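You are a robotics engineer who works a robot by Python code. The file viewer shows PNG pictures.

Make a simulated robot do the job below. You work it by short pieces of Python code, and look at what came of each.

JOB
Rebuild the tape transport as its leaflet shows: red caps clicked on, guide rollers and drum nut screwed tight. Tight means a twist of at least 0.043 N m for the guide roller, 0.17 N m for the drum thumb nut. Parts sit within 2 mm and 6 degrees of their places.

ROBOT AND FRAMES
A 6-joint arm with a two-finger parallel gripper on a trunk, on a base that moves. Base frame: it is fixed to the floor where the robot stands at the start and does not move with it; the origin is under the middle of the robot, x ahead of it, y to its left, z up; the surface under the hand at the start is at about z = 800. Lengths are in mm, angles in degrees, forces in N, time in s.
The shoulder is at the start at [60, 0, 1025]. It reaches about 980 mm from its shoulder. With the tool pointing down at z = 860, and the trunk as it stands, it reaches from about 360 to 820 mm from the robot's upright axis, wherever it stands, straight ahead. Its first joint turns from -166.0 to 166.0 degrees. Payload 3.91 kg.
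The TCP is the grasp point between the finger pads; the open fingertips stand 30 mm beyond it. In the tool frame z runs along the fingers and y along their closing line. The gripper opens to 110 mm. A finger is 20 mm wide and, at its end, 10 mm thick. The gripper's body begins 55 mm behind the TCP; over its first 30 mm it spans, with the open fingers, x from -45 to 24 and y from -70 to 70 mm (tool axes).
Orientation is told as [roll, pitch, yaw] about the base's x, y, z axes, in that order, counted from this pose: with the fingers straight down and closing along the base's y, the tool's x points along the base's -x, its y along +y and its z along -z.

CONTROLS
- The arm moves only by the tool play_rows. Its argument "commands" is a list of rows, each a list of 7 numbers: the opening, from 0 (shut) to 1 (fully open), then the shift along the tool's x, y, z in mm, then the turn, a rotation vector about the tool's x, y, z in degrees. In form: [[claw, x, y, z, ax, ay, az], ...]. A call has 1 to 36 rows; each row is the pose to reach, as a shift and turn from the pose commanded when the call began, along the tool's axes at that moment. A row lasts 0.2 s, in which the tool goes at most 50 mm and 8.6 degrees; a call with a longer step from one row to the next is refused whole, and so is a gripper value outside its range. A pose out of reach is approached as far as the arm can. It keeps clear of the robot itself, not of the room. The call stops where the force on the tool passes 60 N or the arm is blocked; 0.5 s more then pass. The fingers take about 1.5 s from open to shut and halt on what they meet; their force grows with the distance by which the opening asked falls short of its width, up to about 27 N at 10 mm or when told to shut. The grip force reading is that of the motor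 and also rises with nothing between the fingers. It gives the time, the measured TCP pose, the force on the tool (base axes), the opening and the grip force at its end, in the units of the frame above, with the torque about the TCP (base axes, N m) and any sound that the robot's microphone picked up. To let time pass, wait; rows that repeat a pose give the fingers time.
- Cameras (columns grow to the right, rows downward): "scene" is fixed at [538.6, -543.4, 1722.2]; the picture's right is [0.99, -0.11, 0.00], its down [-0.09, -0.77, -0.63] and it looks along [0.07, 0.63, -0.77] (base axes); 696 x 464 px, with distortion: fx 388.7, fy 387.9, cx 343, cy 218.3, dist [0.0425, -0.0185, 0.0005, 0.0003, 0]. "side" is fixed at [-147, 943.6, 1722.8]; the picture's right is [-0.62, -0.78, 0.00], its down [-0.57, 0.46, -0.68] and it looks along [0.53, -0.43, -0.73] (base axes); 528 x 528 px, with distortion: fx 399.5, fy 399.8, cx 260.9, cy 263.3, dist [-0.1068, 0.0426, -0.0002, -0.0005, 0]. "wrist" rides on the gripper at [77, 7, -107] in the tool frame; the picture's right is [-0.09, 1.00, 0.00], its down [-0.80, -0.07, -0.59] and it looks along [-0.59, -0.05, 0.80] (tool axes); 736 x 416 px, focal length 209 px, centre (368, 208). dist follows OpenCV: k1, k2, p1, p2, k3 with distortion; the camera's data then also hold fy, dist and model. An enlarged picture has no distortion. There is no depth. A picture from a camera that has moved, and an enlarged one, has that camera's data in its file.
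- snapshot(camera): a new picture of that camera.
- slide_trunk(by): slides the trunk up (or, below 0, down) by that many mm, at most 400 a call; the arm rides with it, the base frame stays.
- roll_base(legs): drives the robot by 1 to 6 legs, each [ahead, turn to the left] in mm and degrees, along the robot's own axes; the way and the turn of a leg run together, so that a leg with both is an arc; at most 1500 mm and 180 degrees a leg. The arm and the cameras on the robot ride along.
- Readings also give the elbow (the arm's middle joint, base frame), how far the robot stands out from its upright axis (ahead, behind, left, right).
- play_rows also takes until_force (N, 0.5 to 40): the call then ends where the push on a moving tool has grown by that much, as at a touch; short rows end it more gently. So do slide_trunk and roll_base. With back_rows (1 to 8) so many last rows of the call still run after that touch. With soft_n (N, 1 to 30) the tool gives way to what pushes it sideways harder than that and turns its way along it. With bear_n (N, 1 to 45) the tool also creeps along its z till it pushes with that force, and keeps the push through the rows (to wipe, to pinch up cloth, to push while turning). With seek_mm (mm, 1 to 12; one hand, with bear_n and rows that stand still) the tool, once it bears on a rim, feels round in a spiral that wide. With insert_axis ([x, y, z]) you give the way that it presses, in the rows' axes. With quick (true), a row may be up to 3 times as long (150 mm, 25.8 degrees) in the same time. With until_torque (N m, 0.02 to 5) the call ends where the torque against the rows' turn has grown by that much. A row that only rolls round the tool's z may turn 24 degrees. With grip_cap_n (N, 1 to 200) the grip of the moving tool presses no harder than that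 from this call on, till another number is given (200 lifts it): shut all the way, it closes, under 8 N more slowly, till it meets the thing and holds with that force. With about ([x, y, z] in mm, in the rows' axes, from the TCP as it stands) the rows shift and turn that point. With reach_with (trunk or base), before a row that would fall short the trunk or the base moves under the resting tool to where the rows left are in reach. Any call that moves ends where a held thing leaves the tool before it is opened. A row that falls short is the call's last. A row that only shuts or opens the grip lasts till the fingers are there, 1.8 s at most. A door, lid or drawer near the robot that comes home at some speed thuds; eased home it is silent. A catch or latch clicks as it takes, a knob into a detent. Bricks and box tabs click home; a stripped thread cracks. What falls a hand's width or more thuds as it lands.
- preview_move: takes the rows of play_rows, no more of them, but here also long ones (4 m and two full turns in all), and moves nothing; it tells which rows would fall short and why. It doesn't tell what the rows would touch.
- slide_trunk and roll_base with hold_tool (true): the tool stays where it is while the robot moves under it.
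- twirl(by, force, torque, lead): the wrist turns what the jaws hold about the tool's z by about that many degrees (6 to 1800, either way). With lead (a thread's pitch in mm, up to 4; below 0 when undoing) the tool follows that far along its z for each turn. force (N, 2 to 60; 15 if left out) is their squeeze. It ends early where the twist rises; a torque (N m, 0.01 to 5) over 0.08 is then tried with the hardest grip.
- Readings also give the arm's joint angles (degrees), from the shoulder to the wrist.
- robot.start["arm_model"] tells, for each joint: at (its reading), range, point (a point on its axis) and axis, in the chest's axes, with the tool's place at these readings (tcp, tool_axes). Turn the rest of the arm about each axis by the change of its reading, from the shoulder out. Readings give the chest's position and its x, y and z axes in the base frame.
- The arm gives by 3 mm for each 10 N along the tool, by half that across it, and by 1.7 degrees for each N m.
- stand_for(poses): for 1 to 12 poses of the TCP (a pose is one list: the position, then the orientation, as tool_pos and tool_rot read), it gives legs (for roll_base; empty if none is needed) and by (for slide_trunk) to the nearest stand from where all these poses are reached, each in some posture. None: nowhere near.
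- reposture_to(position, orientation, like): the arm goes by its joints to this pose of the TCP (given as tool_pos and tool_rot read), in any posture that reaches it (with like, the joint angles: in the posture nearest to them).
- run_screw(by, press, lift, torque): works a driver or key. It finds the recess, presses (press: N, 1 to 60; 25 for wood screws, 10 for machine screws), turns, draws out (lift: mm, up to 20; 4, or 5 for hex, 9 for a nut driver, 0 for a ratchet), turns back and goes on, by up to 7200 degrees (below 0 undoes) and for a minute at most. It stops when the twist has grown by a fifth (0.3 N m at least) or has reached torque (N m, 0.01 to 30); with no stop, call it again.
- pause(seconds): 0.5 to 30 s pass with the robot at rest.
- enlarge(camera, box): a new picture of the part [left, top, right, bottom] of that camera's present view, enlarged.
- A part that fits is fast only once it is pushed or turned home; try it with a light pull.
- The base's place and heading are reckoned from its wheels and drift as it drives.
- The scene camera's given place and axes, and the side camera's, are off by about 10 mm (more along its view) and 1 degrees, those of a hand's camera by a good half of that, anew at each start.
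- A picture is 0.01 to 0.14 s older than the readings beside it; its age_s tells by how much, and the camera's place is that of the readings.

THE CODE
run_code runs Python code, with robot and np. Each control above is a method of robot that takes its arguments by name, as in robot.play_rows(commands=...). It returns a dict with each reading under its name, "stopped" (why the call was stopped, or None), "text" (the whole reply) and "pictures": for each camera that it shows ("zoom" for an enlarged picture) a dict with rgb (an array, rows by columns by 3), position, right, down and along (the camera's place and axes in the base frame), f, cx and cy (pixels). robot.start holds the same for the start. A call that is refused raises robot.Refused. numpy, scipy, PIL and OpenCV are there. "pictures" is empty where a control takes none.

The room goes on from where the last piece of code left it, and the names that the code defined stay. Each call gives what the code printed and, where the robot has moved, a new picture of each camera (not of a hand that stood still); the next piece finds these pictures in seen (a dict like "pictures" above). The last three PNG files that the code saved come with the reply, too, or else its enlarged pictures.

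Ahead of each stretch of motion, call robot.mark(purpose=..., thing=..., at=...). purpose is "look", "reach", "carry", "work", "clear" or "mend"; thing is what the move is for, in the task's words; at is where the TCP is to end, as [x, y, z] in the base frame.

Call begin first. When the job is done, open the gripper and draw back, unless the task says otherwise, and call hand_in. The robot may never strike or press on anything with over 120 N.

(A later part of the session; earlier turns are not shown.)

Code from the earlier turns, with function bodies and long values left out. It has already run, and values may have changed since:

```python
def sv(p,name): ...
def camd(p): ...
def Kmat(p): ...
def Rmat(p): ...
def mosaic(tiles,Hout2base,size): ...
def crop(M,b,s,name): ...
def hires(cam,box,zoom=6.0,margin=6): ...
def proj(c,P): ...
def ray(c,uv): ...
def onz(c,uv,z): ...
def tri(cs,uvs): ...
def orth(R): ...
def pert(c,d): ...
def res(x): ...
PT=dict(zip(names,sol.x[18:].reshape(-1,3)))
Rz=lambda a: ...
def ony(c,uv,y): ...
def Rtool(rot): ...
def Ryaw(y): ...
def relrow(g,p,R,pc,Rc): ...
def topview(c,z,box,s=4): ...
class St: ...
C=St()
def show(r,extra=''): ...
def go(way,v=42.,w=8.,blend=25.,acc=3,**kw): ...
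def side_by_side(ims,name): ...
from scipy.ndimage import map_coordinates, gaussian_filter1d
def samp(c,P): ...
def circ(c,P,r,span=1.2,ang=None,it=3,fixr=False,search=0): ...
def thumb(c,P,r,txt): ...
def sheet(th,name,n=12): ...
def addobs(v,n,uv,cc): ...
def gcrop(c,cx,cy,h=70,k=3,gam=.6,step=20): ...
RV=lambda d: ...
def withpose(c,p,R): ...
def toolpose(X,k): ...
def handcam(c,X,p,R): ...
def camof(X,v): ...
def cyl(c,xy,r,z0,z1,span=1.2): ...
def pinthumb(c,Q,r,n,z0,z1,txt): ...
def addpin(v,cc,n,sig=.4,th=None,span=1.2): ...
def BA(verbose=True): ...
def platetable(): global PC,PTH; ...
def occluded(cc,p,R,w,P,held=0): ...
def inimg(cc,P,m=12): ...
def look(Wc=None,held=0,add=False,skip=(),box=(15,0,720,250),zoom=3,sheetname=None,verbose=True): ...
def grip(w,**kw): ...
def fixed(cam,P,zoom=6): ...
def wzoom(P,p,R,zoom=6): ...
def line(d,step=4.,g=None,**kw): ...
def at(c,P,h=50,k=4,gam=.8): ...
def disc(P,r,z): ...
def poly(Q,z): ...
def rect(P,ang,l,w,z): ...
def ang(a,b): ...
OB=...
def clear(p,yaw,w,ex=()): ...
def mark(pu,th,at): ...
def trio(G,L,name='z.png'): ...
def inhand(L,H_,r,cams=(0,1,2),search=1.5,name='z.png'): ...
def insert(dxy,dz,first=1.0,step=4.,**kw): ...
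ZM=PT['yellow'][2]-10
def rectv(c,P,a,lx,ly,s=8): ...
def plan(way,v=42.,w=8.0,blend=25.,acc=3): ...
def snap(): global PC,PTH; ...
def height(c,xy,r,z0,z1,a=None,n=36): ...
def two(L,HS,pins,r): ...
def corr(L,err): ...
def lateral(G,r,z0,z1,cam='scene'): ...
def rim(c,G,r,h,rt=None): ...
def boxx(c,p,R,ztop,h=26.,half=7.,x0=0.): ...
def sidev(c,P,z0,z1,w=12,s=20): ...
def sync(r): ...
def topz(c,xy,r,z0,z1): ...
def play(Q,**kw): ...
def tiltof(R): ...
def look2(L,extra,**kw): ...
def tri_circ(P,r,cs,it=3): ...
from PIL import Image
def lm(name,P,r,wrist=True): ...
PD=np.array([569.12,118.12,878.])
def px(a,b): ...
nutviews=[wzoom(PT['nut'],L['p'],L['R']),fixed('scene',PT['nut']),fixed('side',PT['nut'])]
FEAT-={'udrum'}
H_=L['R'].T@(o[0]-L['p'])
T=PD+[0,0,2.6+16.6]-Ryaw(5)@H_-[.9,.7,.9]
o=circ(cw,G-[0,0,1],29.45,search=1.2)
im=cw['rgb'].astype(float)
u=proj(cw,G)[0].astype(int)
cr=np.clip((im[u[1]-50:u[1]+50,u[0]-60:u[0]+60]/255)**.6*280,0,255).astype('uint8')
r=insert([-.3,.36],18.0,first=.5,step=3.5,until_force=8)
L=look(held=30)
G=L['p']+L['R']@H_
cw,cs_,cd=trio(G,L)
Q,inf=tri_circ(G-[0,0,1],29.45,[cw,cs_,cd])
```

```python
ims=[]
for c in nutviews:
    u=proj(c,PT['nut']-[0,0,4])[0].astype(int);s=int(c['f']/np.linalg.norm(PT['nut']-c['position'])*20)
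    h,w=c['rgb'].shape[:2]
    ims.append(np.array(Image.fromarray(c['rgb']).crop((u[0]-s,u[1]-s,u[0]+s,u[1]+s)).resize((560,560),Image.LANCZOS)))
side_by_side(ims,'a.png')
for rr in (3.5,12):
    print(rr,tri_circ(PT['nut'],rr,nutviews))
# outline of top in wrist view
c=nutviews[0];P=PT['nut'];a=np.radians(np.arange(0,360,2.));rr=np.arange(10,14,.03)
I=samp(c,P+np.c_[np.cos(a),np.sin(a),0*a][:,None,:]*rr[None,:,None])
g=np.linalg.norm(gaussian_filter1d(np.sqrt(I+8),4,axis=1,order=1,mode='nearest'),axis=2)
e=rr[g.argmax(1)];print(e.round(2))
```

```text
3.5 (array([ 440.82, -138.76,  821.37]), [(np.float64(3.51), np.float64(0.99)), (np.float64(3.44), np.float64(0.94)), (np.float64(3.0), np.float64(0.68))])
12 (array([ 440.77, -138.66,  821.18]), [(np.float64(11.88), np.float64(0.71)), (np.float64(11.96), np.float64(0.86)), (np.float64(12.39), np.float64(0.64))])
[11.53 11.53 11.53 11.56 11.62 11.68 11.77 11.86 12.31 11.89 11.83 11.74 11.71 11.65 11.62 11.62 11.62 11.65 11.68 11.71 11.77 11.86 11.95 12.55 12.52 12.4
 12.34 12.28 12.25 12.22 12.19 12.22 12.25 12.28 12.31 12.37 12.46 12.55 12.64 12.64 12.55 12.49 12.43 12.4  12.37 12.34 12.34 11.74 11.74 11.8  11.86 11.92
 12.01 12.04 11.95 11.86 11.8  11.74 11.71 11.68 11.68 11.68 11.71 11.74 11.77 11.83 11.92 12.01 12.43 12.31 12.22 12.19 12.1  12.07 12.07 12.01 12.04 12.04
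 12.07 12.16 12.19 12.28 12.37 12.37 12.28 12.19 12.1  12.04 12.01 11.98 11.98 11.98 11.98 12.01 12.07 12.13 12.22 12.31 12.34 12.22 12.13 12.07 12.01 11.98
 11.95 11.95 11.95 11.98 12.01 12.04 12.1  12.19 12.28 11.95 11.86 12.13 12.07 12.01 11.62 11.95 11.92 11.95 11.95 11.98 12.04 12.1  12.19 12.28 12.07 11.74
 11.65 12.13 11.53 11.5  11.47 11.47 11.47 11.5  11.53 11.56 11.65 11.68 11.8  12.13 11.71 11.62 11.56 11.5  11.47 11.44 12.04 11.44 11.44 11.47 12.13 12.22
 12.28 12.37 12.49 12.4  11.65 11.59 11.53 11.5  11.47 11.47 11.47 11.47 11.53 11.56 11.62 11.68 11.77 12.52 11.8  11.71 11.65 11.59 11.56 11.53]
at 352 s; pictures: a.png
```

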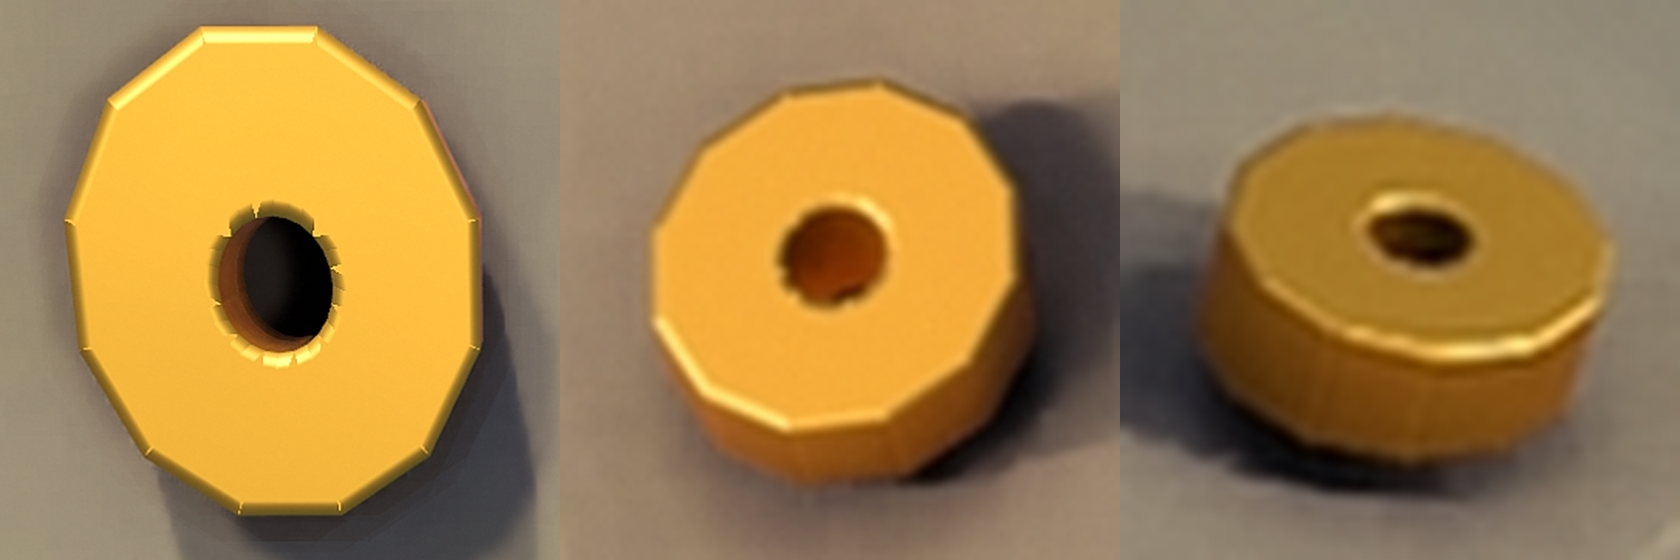

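```python
PT['nut']=np.array([440.8,-138.72,821.4])
sv_=[sidev(c,PT['nut'],800,830,w=16,s=16) for c in nutviews[1:]]
mark('clear','upper drum',[C.p[0],C.p[1],922])
r=grip(70)
OB['udrum']=disc(PD,29.5,866.8)
P=PT['nut'];T=np.array([P[0],P[1],ZM+33.2])-[1.1,.1,.9]
print(clear(T,.5,40,ex=('nut',)))
mark('reach','drum thumb nut',T)
r=go([(C.p[0],C.p[1],926,5,70),(T[0],T[1],915,.4,40),(T[0],T[1],T[2],.4,40)],blend=20)
L=look()
cs=trio(PT['nut'],L)
for c in cs:
    o=circ(c,PT['nut'],3.5,search=1.2);o2=circ(c,PT['nut']-[0,0,.3],12.,search=1.2);print(o,o2,L['R'].T@(o[0]-L['p']),L['R'].T@(o2[0]-L['p']))
side_by_side(sv_,'a.png')
```

```text
t 352.3 pos [570.5, 119.0, 881.8] rot [0.1, 0.2, 5.2] cmd [569.42 118.09 880.34] 5.0 F [0.1, 0.0, 0.6] T [0.0, -0.03, 0.03] w 69.9 0.0 stop: None
   > mean force: [0.03, -0.03, 1.06]
[(27.9, 'plate'), (103.7, 'bL'), (110.1, 'p_kL1')]
 t 355.8 pos [441.1, -139.1, 842.9] rot [0.1, 0.2, 0.5] cmd [ 439.7  -138.82  840.72] 0.4 F [0.0, 0.5, -0.1] T [0.01, 0.0, 0.02] w 39.8 0.0 stop: None
W98 tool [ 440.91 -139.89  842.77] [0.17 0.19 0.48] -cmd [ 1.21 -1.07  2.05] sd [0.28 0.2  0.38] n 3 / 3 0 / 0 med 0.16
(array([ 440.78, -138.52,  821.4 ]), np.float64(3.306563740410527), np.float64(0.0499185019955701), np.float64(0.9722222222222222)) (array([ 440.95, -138.55,  821.1 ]), np.float64(12.263351289523232), np.float64(0.1023522851210473), np.float64(0.6944444444444444)) [ 0.05  1.31 21.37] [-0.13  1.28 21.67]
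(array([ 442.25, -137.79,  821.4 ]), np.float64(4.194154404385426), np.float64(0.1506428653295313), np.float64(0.5972222222222222)) (array([ 439.63, -139.56,  821.1 ]), np.float64(11.896625356113526), np.float64(0.19716076747967853), np.float64(0.5138888888888888)) [-1.43  2.03 21.37] [ 1.2   0.28 21.67]
(array([ 440.02, -139.58,  821.4 ]), np.float64(2.198618838811007), np.float64(0.1300671338790557), np.float64(0.6111111111111112)) (array([ 441.56, -138.61,  821.1 ]), np.float64(13.006520623565244), np.float64(0.03731700961369129), np.float64(0.8333333333333334)) [ 0.82  0.26 21.37] [-0.74  1.21 21.67]
at 356 s; pictures: scene, wrist, side, z.png, a.png
```

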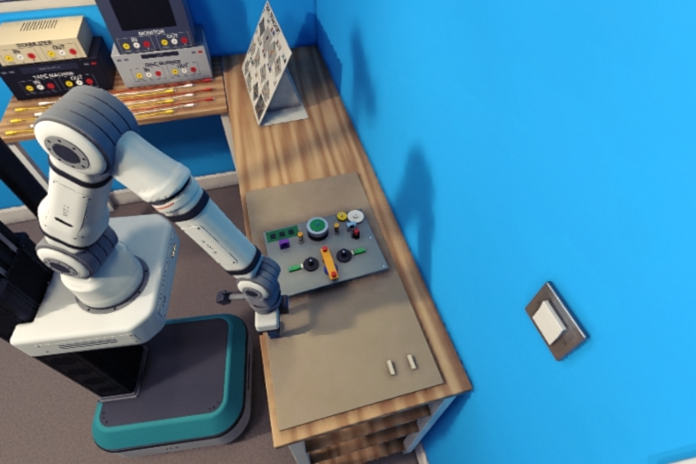

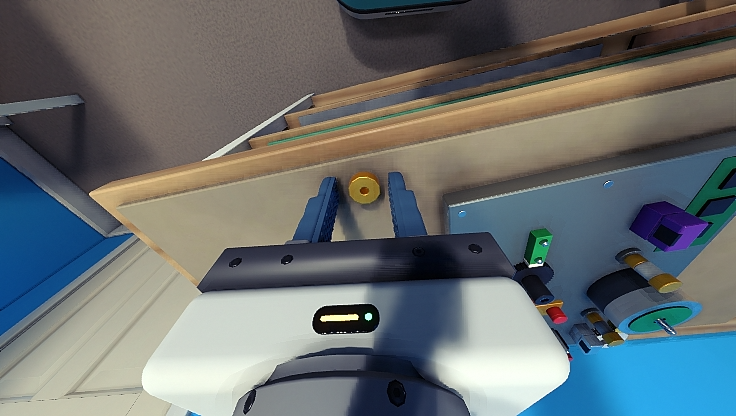

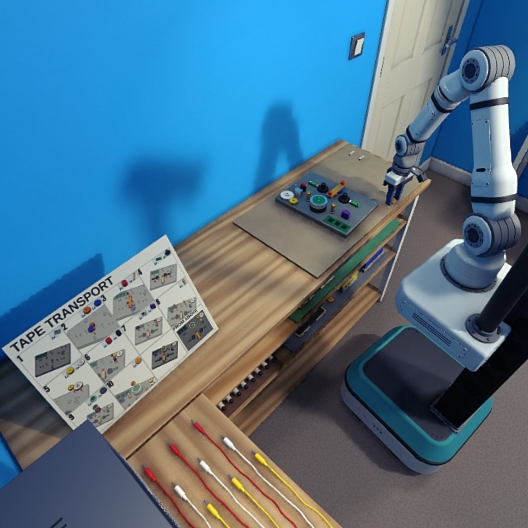

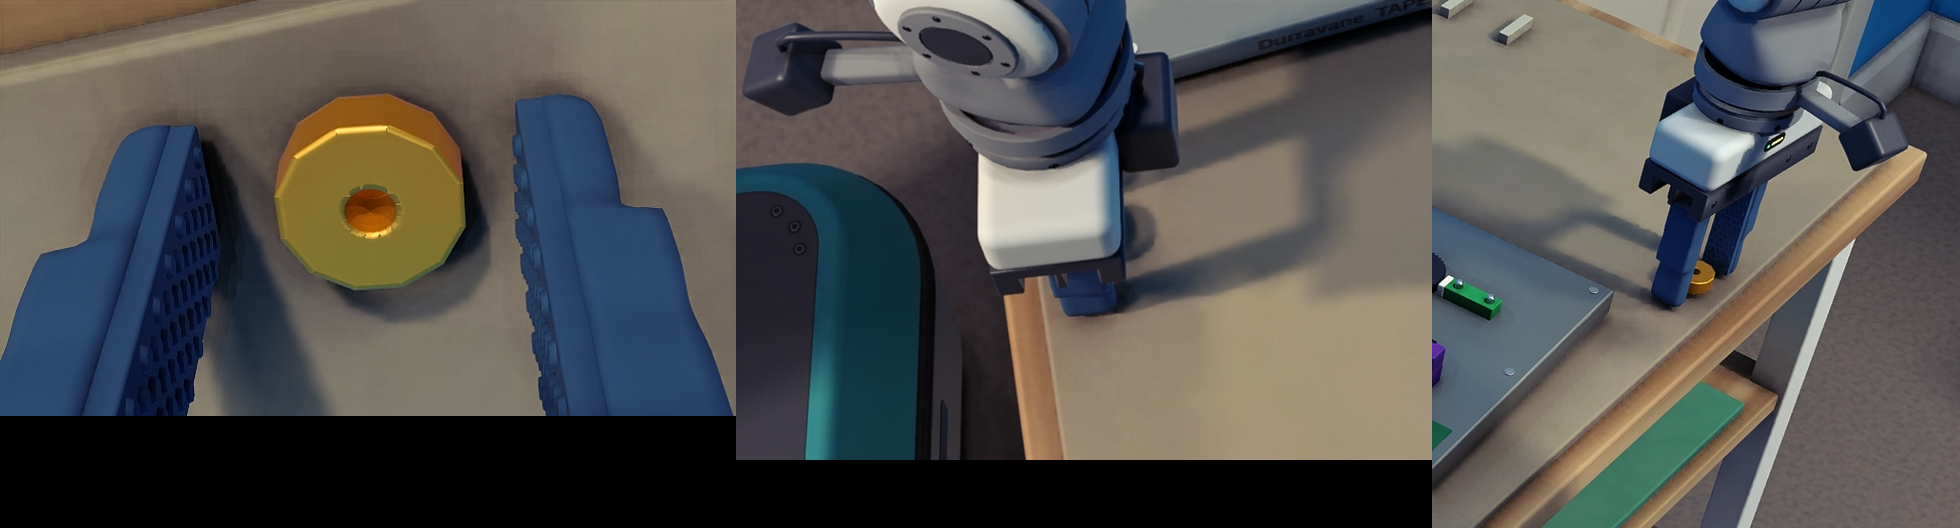

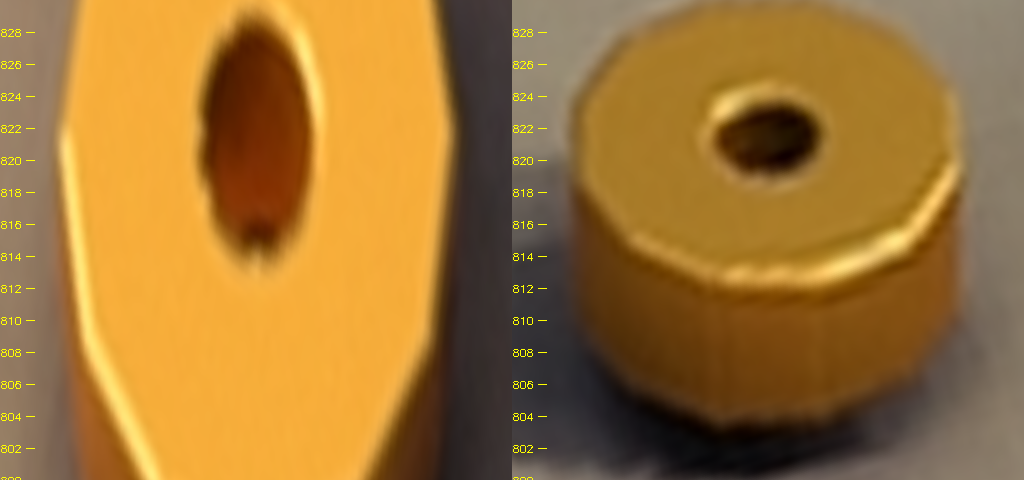

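```python
FEAT-={'nut'};OB.pop('nut',None)
r=grip(14)
L=look(held=12)
G=PT['nut'].copy()
cw=wzoom(G,L['p'],L['R'])
o=circ(cw,G,3.3,search=1.8);print(o)
o2=circ(cw,o[0],4.1,span=.5);print(o2)
H_=L['R'].T@(o[0]-L['p']);print('H',H_)
im=rectv(cw,L['p']+L['R']@[0,0,H_[2]],.5,20,20,s=16)
side_by_side([cw['rgb'],im],'z.png')
```

```text
t 356.5 pos [441.2, -139.1, 842.7] rot [0.1, 0.3, 0.5] cmd [ 439.7  -138.82  840.72] 0.4 F [-0.4, -0.2, 0.2] T [-0.01, 0.0, 0.01] w 23.4 25.5 stop: None
   > mean force: [0.13, -0.17, -0.09]
W99 tool [ 441.11 -139.78  842.14] [0.18 0.25 0.48] -cmd [ 1.41 -0.96  1.42] sd [0.34 0.28 0.43] n 2 / 2 0 / 0 med 0.16
(array([ 440.77, -139.66,  821.4 ]), np.float64(3.3208445568626055), np.float64(0.047761928524786224), np.float64(1.0))
(array([ 440.77, -139.65,  821.4 ]), np.float64(3.3208664487608166), np.float64(0.04168184921914546), np.float64(1.0))
H [ 0.25  0.06 20.74]
at 357 s; pictures: scene, wrist, side, z.png
```

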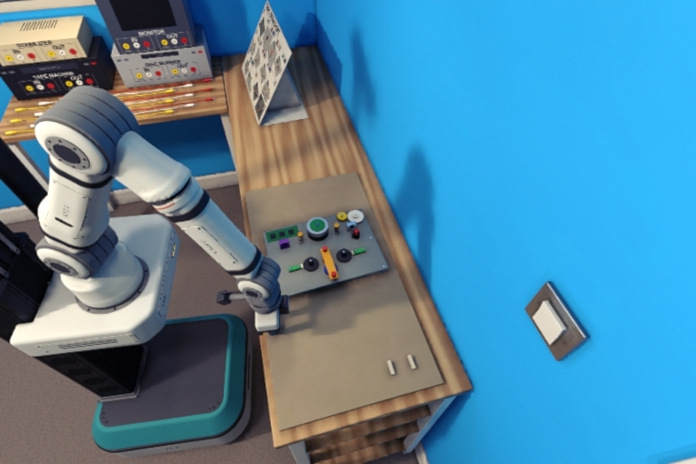

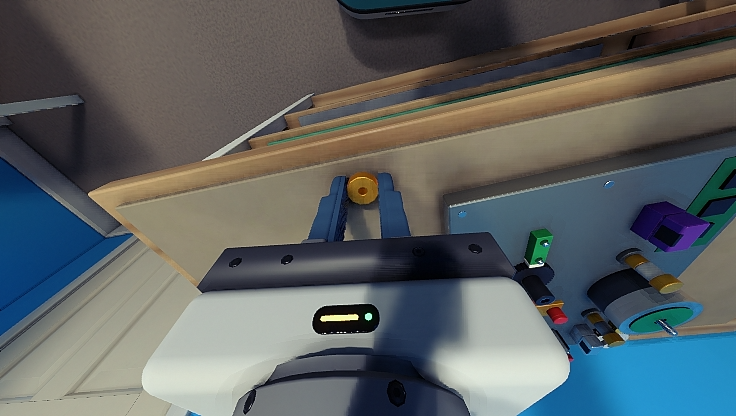

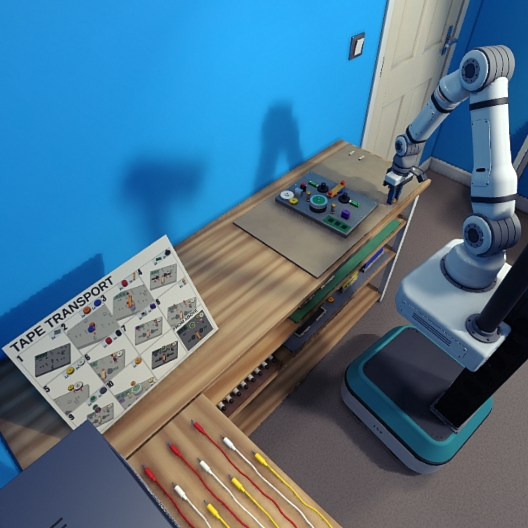

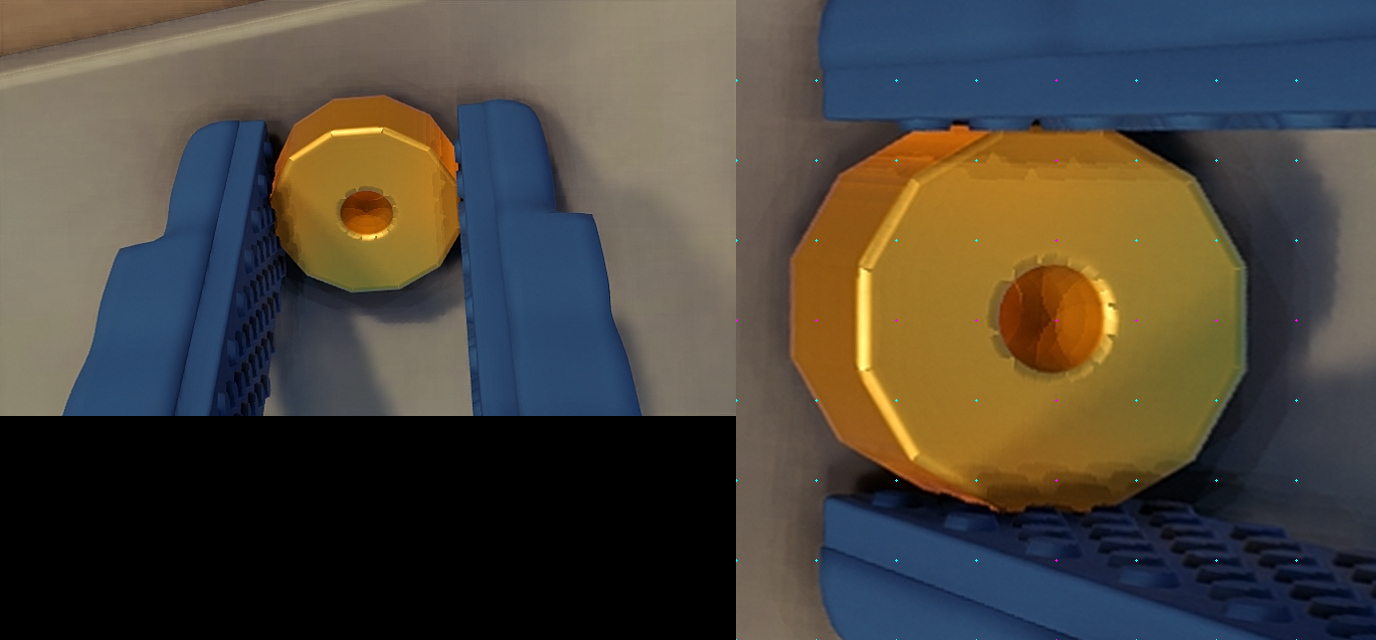

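```python
H_=np.array([.15,.06,21.0])
T=PD+[0,0,2.3+13]-Ryaw(.4)@H_-[.7,.5,1.4]
print(T)
mark('carry','drum thumb nut',[T[0],T[1],903])
r=go([(C.p[0],C.p[1],928,.4,C.g),(T[0],T[1],928,.4,C.g),(*T,.4,C.g)],blend=22)
L=look(held=12,sheetname='a.png')
G=L['p']+L['R']@H_
cw,cs_,cd=trio(G,L)
o=circ(cw,G,3.3,search=1.2);print(o,L['R'].T@(o[0]-L['p']))
print('err',o[0]-PD)
print('side',circ(cd,G,3.3),circ(cd,G,12.1));print('scene',circ(cs_,G,12.1))
for c in (cw,cs_,cd): print('udrum',circ(c,[569.2,118.4,865.8],29.45,search=.9))
```

```text
[568.57 117.56 912.9 ]
 t 359.7 pos [569.8, 117.7, 913.6] rot [0.1, 0.1, 0.5] cmd [568.57 117.56 912.9 ] 0.4 F [-0.5, 0.2, 0.0] T [-0.02, -0.01, 0.0] w 23.4 25.3 stop: None
W100 tool [569.48 117.34 914.73] [0.04 0.2  0.38] -cmd [ 0.91 -0.23  1.83] sd [0.12 0.08 0.2 ] n 7 / 7 0 / 0 med 0.28
(array([569.34, 117.37, 893.73]), np.float64(3.324492263401695), np.float64(0.045233318795609434), np.float64(1.0)) [ 0.08  0.02 21.  ]
err [ 0.22 -0.75 15.73]
side (array([568.62, 116.4 , 893.73]), np.float64(2.7252567480382024), np.float64(0.14871438097650574), np.float64(0.5694444444444444)) (array([569.07, 117.46, 893.73]), np.float64(12.559839937570919), np.float64(0.061893803666310046), np.float64(0.8055555555555556))
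scene (array([569.15, 118.32, 893.73]), np.float64(12.265585435119952), np.float64(0.12999343023570242), np.float64(0.5833333333333334))
udrum (array([569.15, 118.57, 865.8 ]), np.float64(29.435279543621284), np.float64(0.018712603131696245), np.float64(0.8888888888888888))
udrum (array([569.15, 118.48, 865.8 ]), np.float64(29.568958506515006), np.float64(0.026185371570793738), np.float64(0.9444444444444444))
udrum (array([569.01, 118.78, 865.8 ]), np.float64(29.581841690746828), np.float64(0.04628662082199997), np.float64(0.9583333333333334))
at 360 s; pictures: scene, wrist, side, a.png, z.png
```

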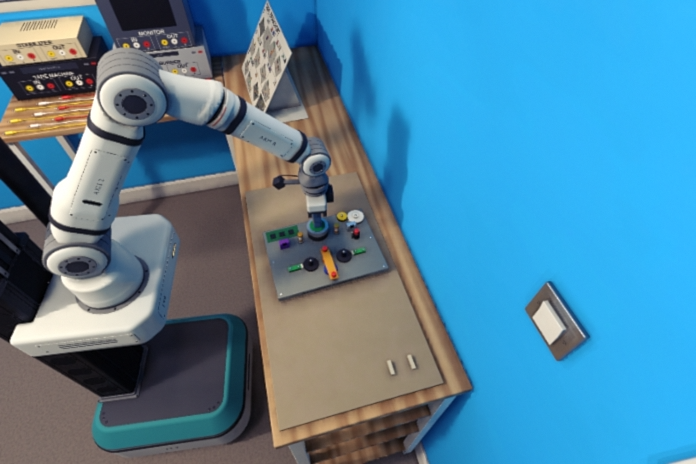

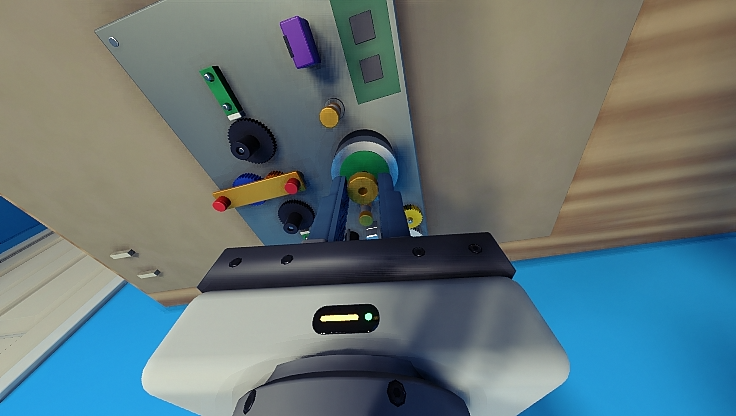

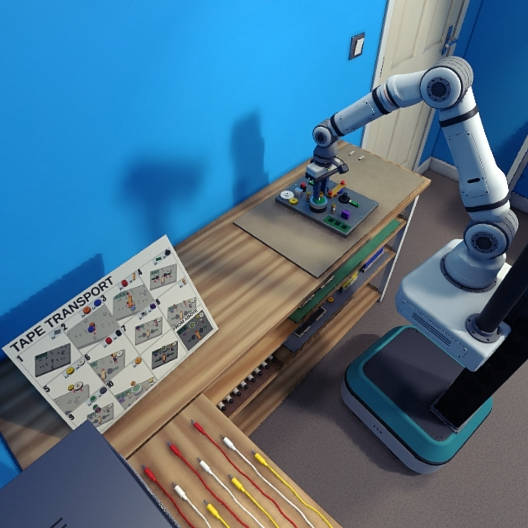

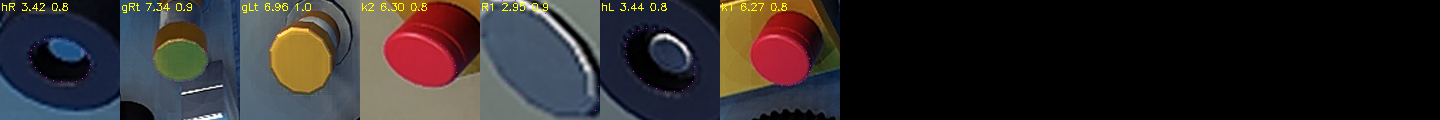

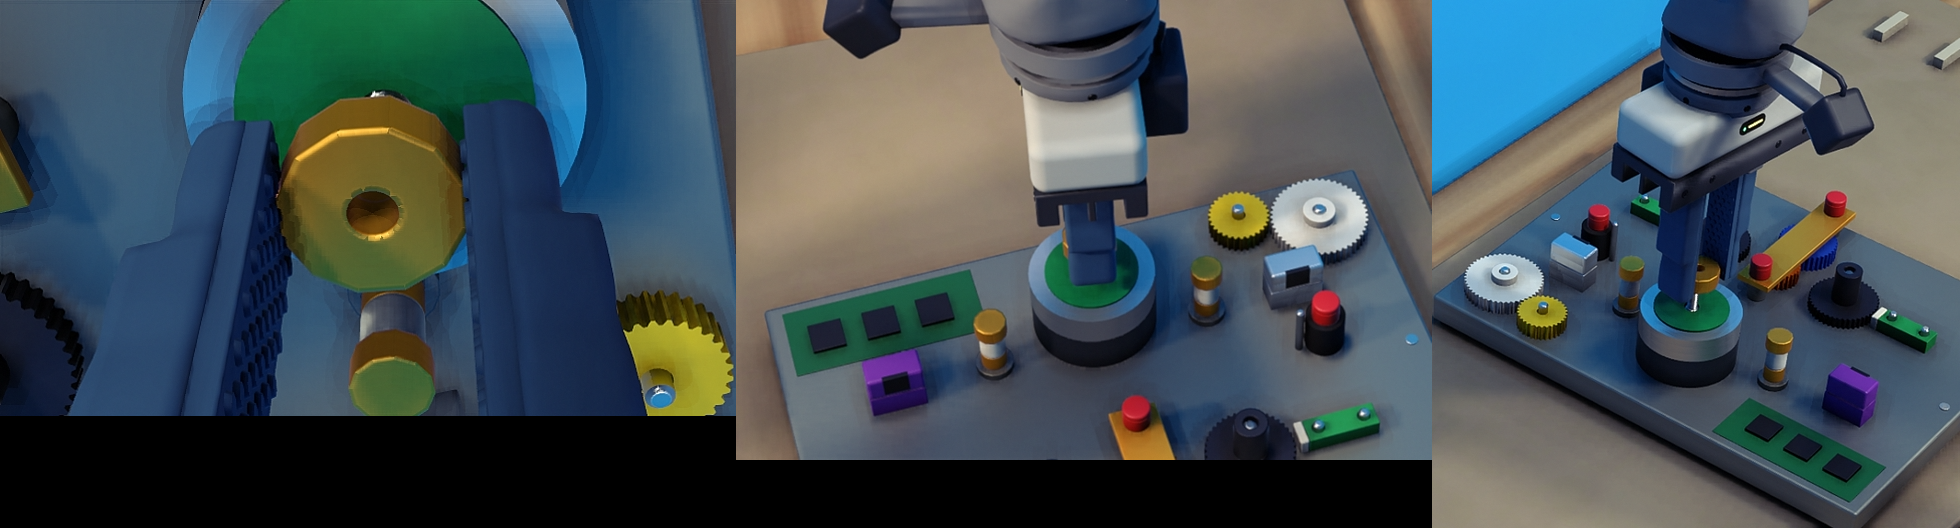

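```python
PD=np.array([569.12,118.2,878.])
z0=C.p[2];zoff=L['p'][2]-C.p[2]
r=insert([-.1,.72],13.5,first=.7,step=1.6,until_force=3)
L=look(held=12)
G=L['p']+L['R']@H_
cw,cs_,cd=trio(G,L)
o=circ(cw,G,3.3,search=1.2);print(o,L['R'].T@(o[0]-L['p']))
print('err',o[0]-PD,'nut bottom',G[2]-13)
```

```text
t 361.5 pos [569.2, 118.2, 908.5] rot [0.0, 0.1, 0.5] cmd [568.47 118.28 899.4 ] 0.4 F [-0.5, -0.1, 0.0] T [-0.01, 0.01, 0.01] w 23.4 25.6 stop: stopped in row 7: the force on the tool changed by as much as was asked; the commanded pose now lies on the row's line, as far along as the tool got
   > stopped in row 7: the force on the tool changed by as much as was asked; the commanded pose now lies on the row's line, as far along as the tool got
W101 tool [569.39 118.23 905.42] [0.06 0.2  0.38] -cmd [ 0.92 -0.05  6.02] sd [0.13 0.1  0.36] n 5 / 5 0 / 0 med 0.33
(array([569.35, 118.31, 884.43]), np.float64(3.3077780445750697), np.float64(0.026436156454082933), np.float64(1.0)) [-0.03  0.06 21.  ]
err [0.23 0.11 6.43] nut bottom 871.4252607570735
at 362 s; pictures: scene, wrist, side, z.png
```

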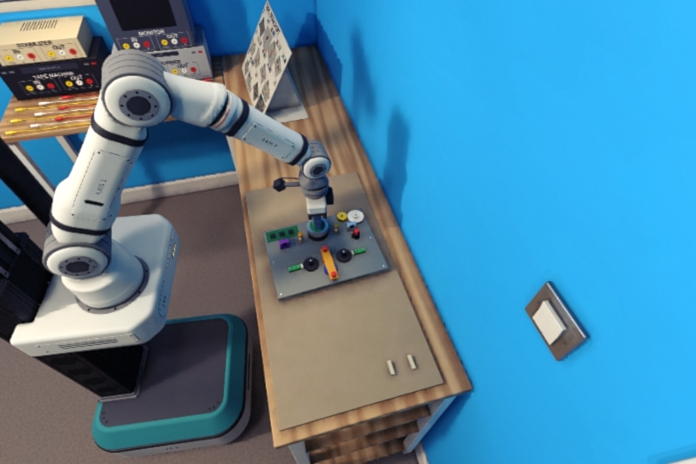

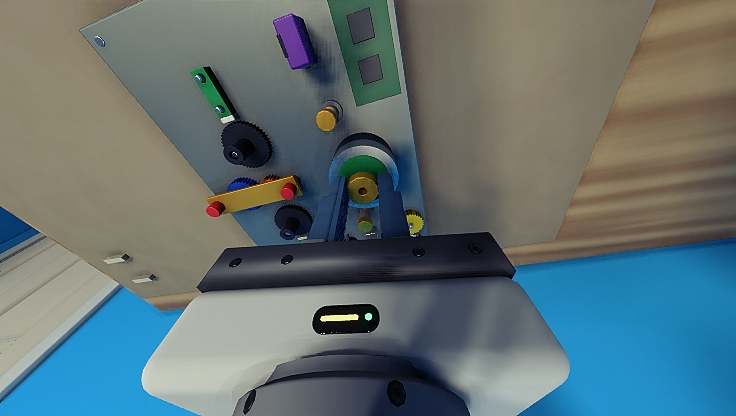

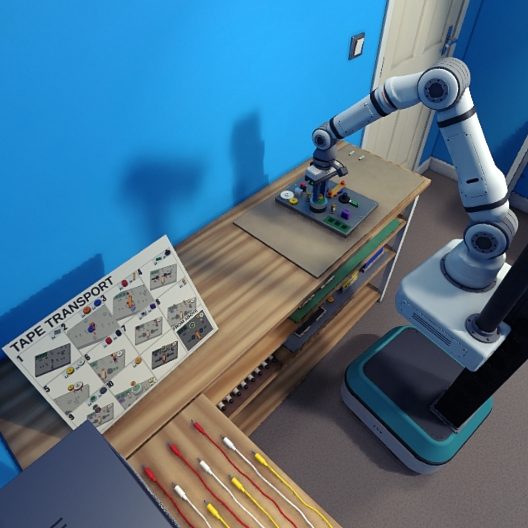

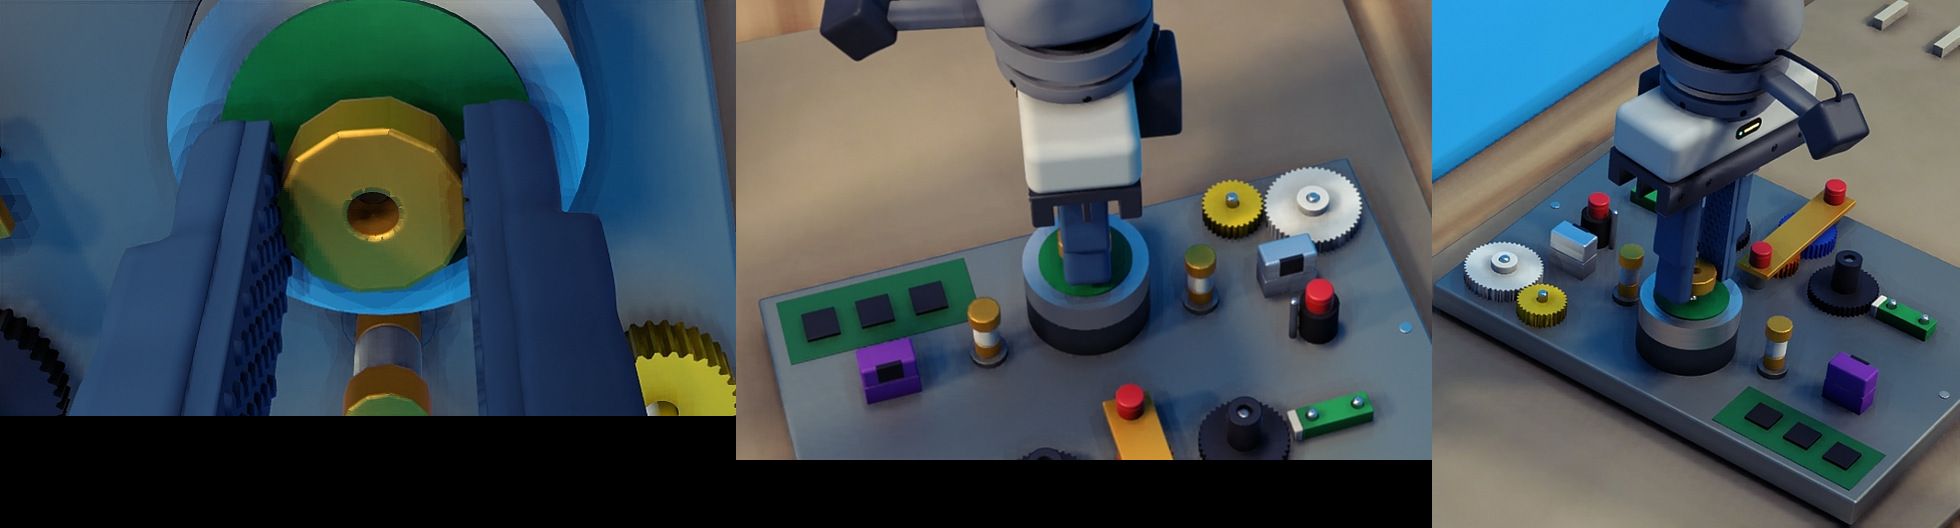

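```python
mark('work','drum thumb nut',[569.2,118.2,901])
r=robot.twirl(by=1800,torque=0.23,lead=1.0)
sync(r);show(r)
L=look(held=12)
G=np.array([*PD[:2],880.])
cw,cs_,cd=trio(G,L)
print(tiltof(L['R']))
for z in (879.5,880,880.5,881):
    print(z,circ(cw,[*PD[:2],z],3.3,search=1.5))
```

```text
t 430.0 pos [569.0, 118.6, 905.2] rot [0.0, 0.0, -140.0] cmd [569.  118.6 905.2] -140.0 F [0.1, -0.3, -0.7] T [-0.02, -0.02, 0.0] w 37.5 0.0 stop: None
   > mean force: [0.02, 0.05, -0.61]
   > fingers rolled: 1220.0
   > strokes: 8
W102 tool [569.15 118.38 905.28] [   0.17   -0.01 -139.97] -cmd [ 0.15 -0.22  0.08] sd [0.14 0.18 0.33] n 5 / 5 0 / 0 med 0.3
[-0.14 -0.1   0.  ]
879.5 (array([568.21, 117.72, 879.5 ]), np.float64(3.6167551977462726), np.float64(0.10420153323517856), np.float64(0.7222222222222222))
880 (array([568.45, 117.87, 880.  ]), np.float64(3.5957070278324665), np.float64(0.09771506401712812), np.float64(0.7222222222222222))
880.5 (array([568.71, 118.04, 880.5 ]), np.float64(3.5894705771534827), np.float64(0.10291030919153482), np.float64(0.7222222222222222))
881 (array([568.97, 118.2 , 881.  ]), np.float64(3.576659269294281), np.float64(0.10028910672893354), np.float64(0.7083333333333334))
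at 430 s; pictures: scene, wrist, side, z.png
```

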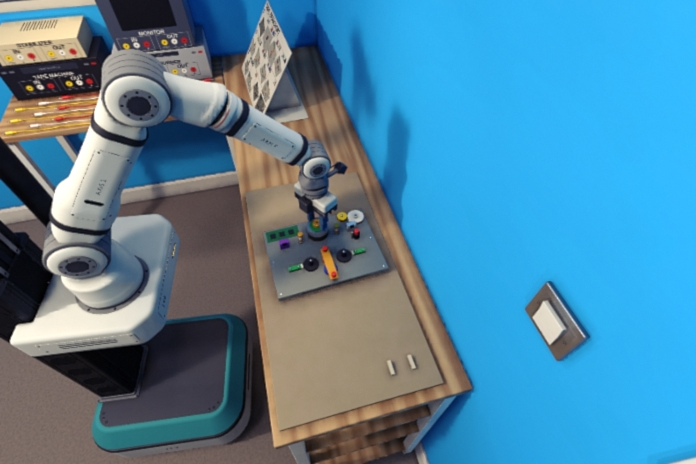

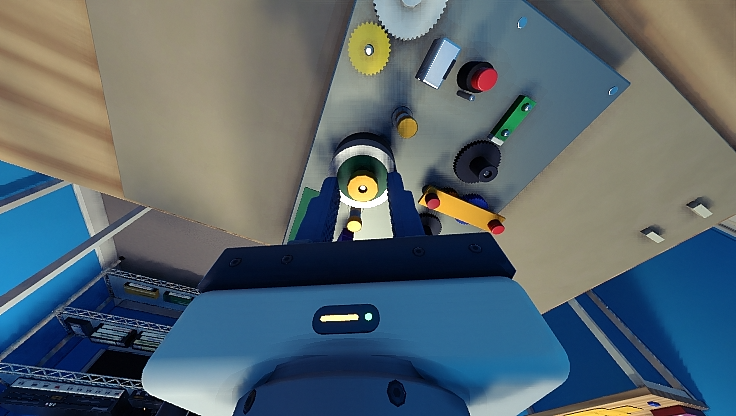

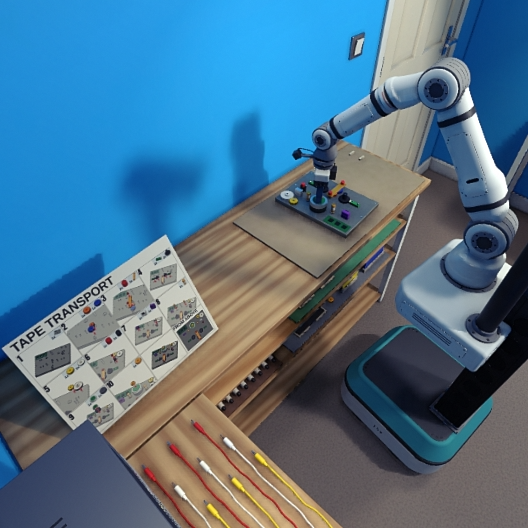

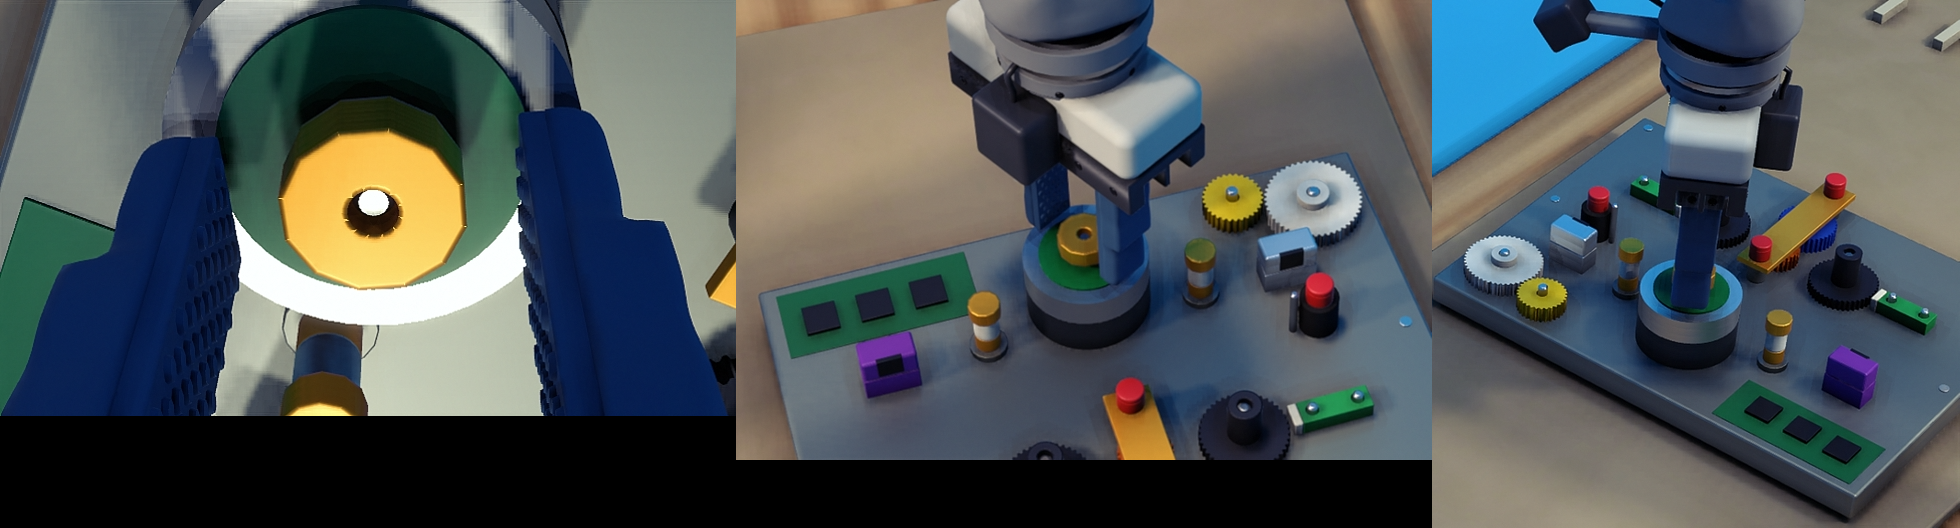

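```python
r=play(np.array([[*(C.p+[0,0,-2.0]),C.yaw,C.g],[*(C.p+[0,0,-3.0]),C.yaw,C.g]]));show(r)
L=look(held=12)
assert 899<L['p'][2]<904.5
r=robot.twirl(by=900,torque=0.23,lead=1.0)
sync(r);show(r)
L=look(held=12)
G=np.array([*PD[:2],880.])
cw,cs_,cd=trio(G,L)
print(tiltof(L['R']))
for z in (879,879.5,880,880.5):
    print(z,circ(cw,[*PD[:2],z],3.3,search=1.5))
```

```text
t 430.7 pos [568.7, 118.5, 902.1] rot [0.0, 0.0, -140.0] cmd [569.  118.6 902.2] -140.0 F [0.0, 1.1, 0.6] T [0.0, -0.02, -0.02] w 37.5 0.0 stop: None
W103 tool [568.49 118.42 902.27] [   0.17   -0.01 -139.97] -cmd [-0.51 -0.18  0.07] sd [0.14 0.18 0.32] n 5 / 5 0 / 0 med 0.27
 t 476.4 pos [570.2, 117.9, 900.4] rot [-0.3, -0.1, -103.8] cmd [570.2 117.9 900.4] -103.8 F [-0.5, -1.0, 0.4] T [0.0, 0.0, 0.0] w 37.4 0.0 stop: the twist at the wrist rose to the torque asked for
   > mean force: [-0.07, 0.19, 0.2]
   > fingers rolled: 500.0
   > strokes: 5
   > stopped: the twist at the wrist rose to the torque asked for
W104 tool [569.19 117.09 900.45] [  -0.23   -0.11 -103.84] -cmd [-1.01 -0.81  0.05] sd [0.18 0.32 0.49] n 2 / 2 0 / 0 med 0.04
[-0.05  0.24  0.  ]
879 (array([568.72, 116.98, 879.  ]), np.float64(3.321879857166803), np.float64(0.1483721124873876), np.float64(0.6111111111111112))
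879.5 (array([568.68, 117.3 , 879.5 ]), np.float64(3.3449553065274564), np.float64(0.13034544476422494), np.float64(0.5972222222222222))
880 (array([568.77, 117.59, 880.  ]), np.float64(3.33884474214971), np.float64(0.13802042913602877), np.float64(0.6111111111111112))
880.5 (array([568.96, 117.86, 880.5 ]), np.float64(3.298911230573462), np.float64(0.1440323387155903), np.float64(0.6111111111111112))
at 476 s; pictures: scene, wrist, side, z.png
```

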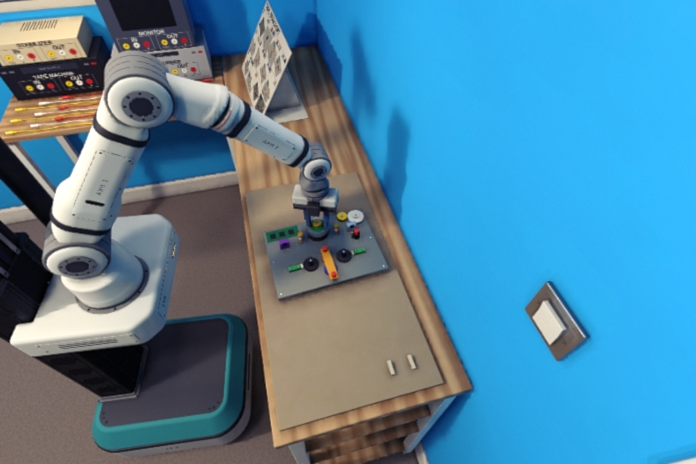

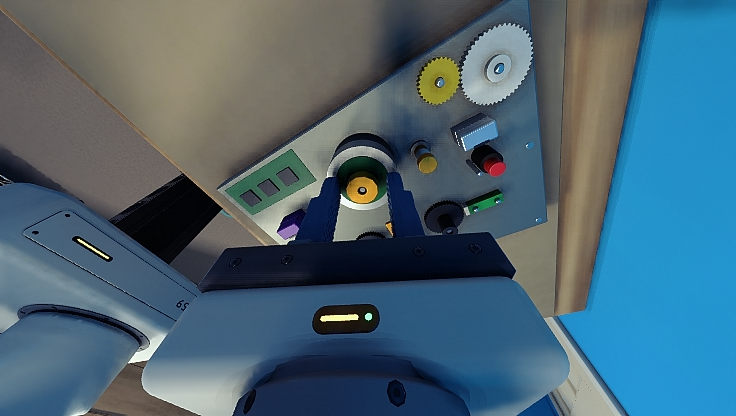

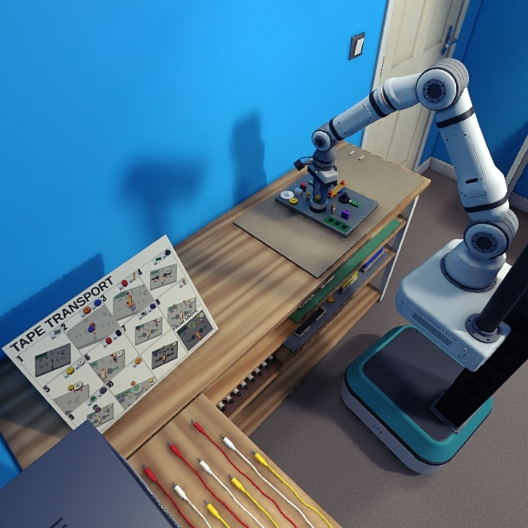

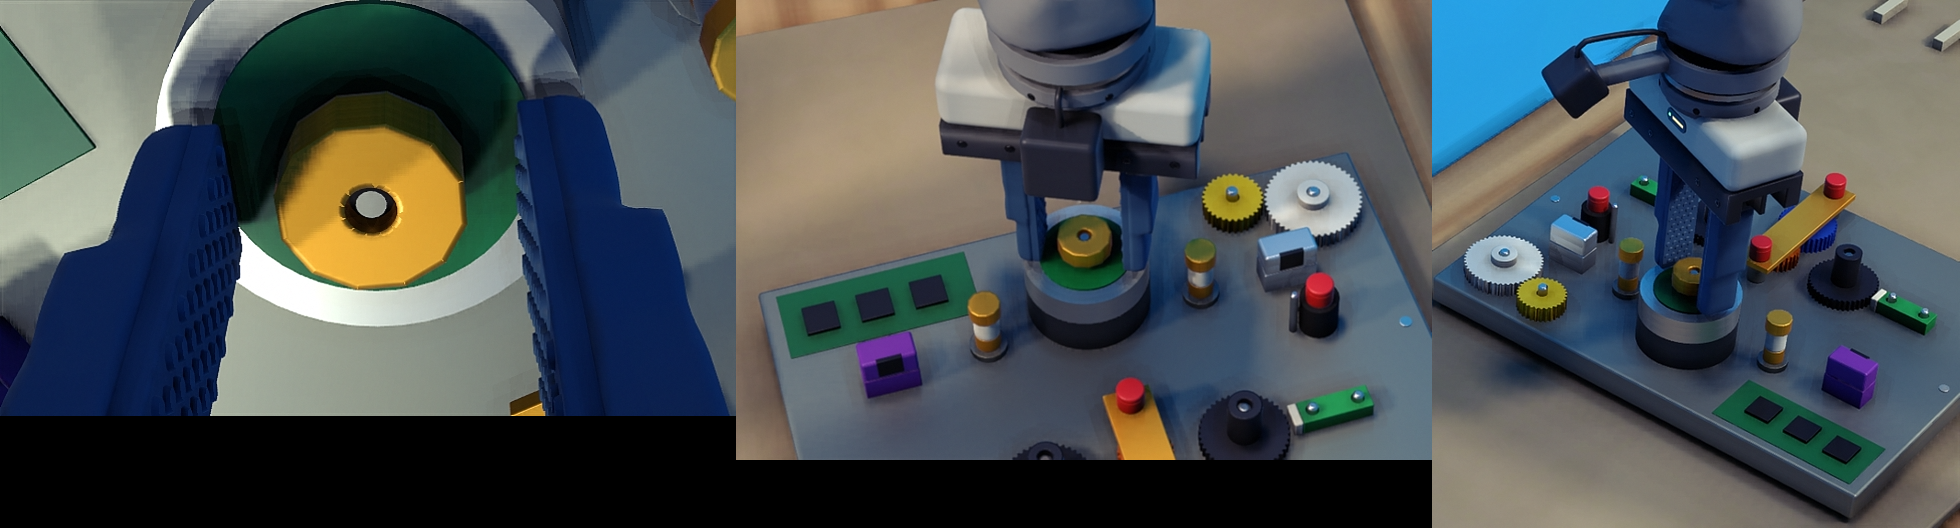

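```python
print(r['text'][-400:])
C.tilt=np.array([-.05,.2,0.]);C.p=L['p']-[0,0,.3]
T=np.array([540,170,1020.])
mark('clear','drum thumb nut',T)
r=go([(C.p[0],C.p[1],945,C.yaw,42),(*T,-90,90)],blend=22)
L=look(sheetname=None)
W=hires('wrist',[200,0,560,250],zoom=4)
Image.fromarray(W['rgb']).save('a.png')
S=hires('scene',[255,195,400,310],zoom=6)
Image.fromarray(S['rgb']).resize((1305,1035),Image.LANCZOS).save('b.png')
D=hires('side',[268,165,388,245],zoom=6)
Image.fromarray(D['rgb']).resize((1320,880),Image.LANCZOS).save('c.png')
```

```text
[-13.0, 31.4, 0.0, 104.8, 0.0, 44.0, 116.8]
elbow: [298.4, 52.6, 1346.6]
trunk travel left (down, up): [-450.0, 160.0]
robot x, y, heading: [-2.4, 0.9, -0.2]
stands out: [631.0, 260.0, 263.0, 263.0]
chest position: [1.3, -0.1, 1024.5]
chest axes: [[1.0, 0.0, -0.0002], [0.0, 1.0, 0.0], [0.0002, 0.0, 1.0]]
fingers rolled: 500.0
strokes: 5
stopped: the twist at the wrist rose to the torque asked for
 t 478.5 pos [541.4, 169.5, 1020.7] rot [0.0, -0.3, -89.7] cmd [ 540.  170. 1020.] -90.0 F [-0.1, -0.1, 0.5] T [-0.03, -0.04, 0.03] w 90.5 0.1 stop: None
W105 tool [ 539.62  169.65 1020.56] [ -0.02  -0.28 -89.76] -cmd [-0.38 -0.35  0.56] sd [0.38 0.36 0.34] n 5 / 5 0 / 0 med 0.32
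at 478 s; pictures: scene, wrist, side, a.png, b.png, c.png
```

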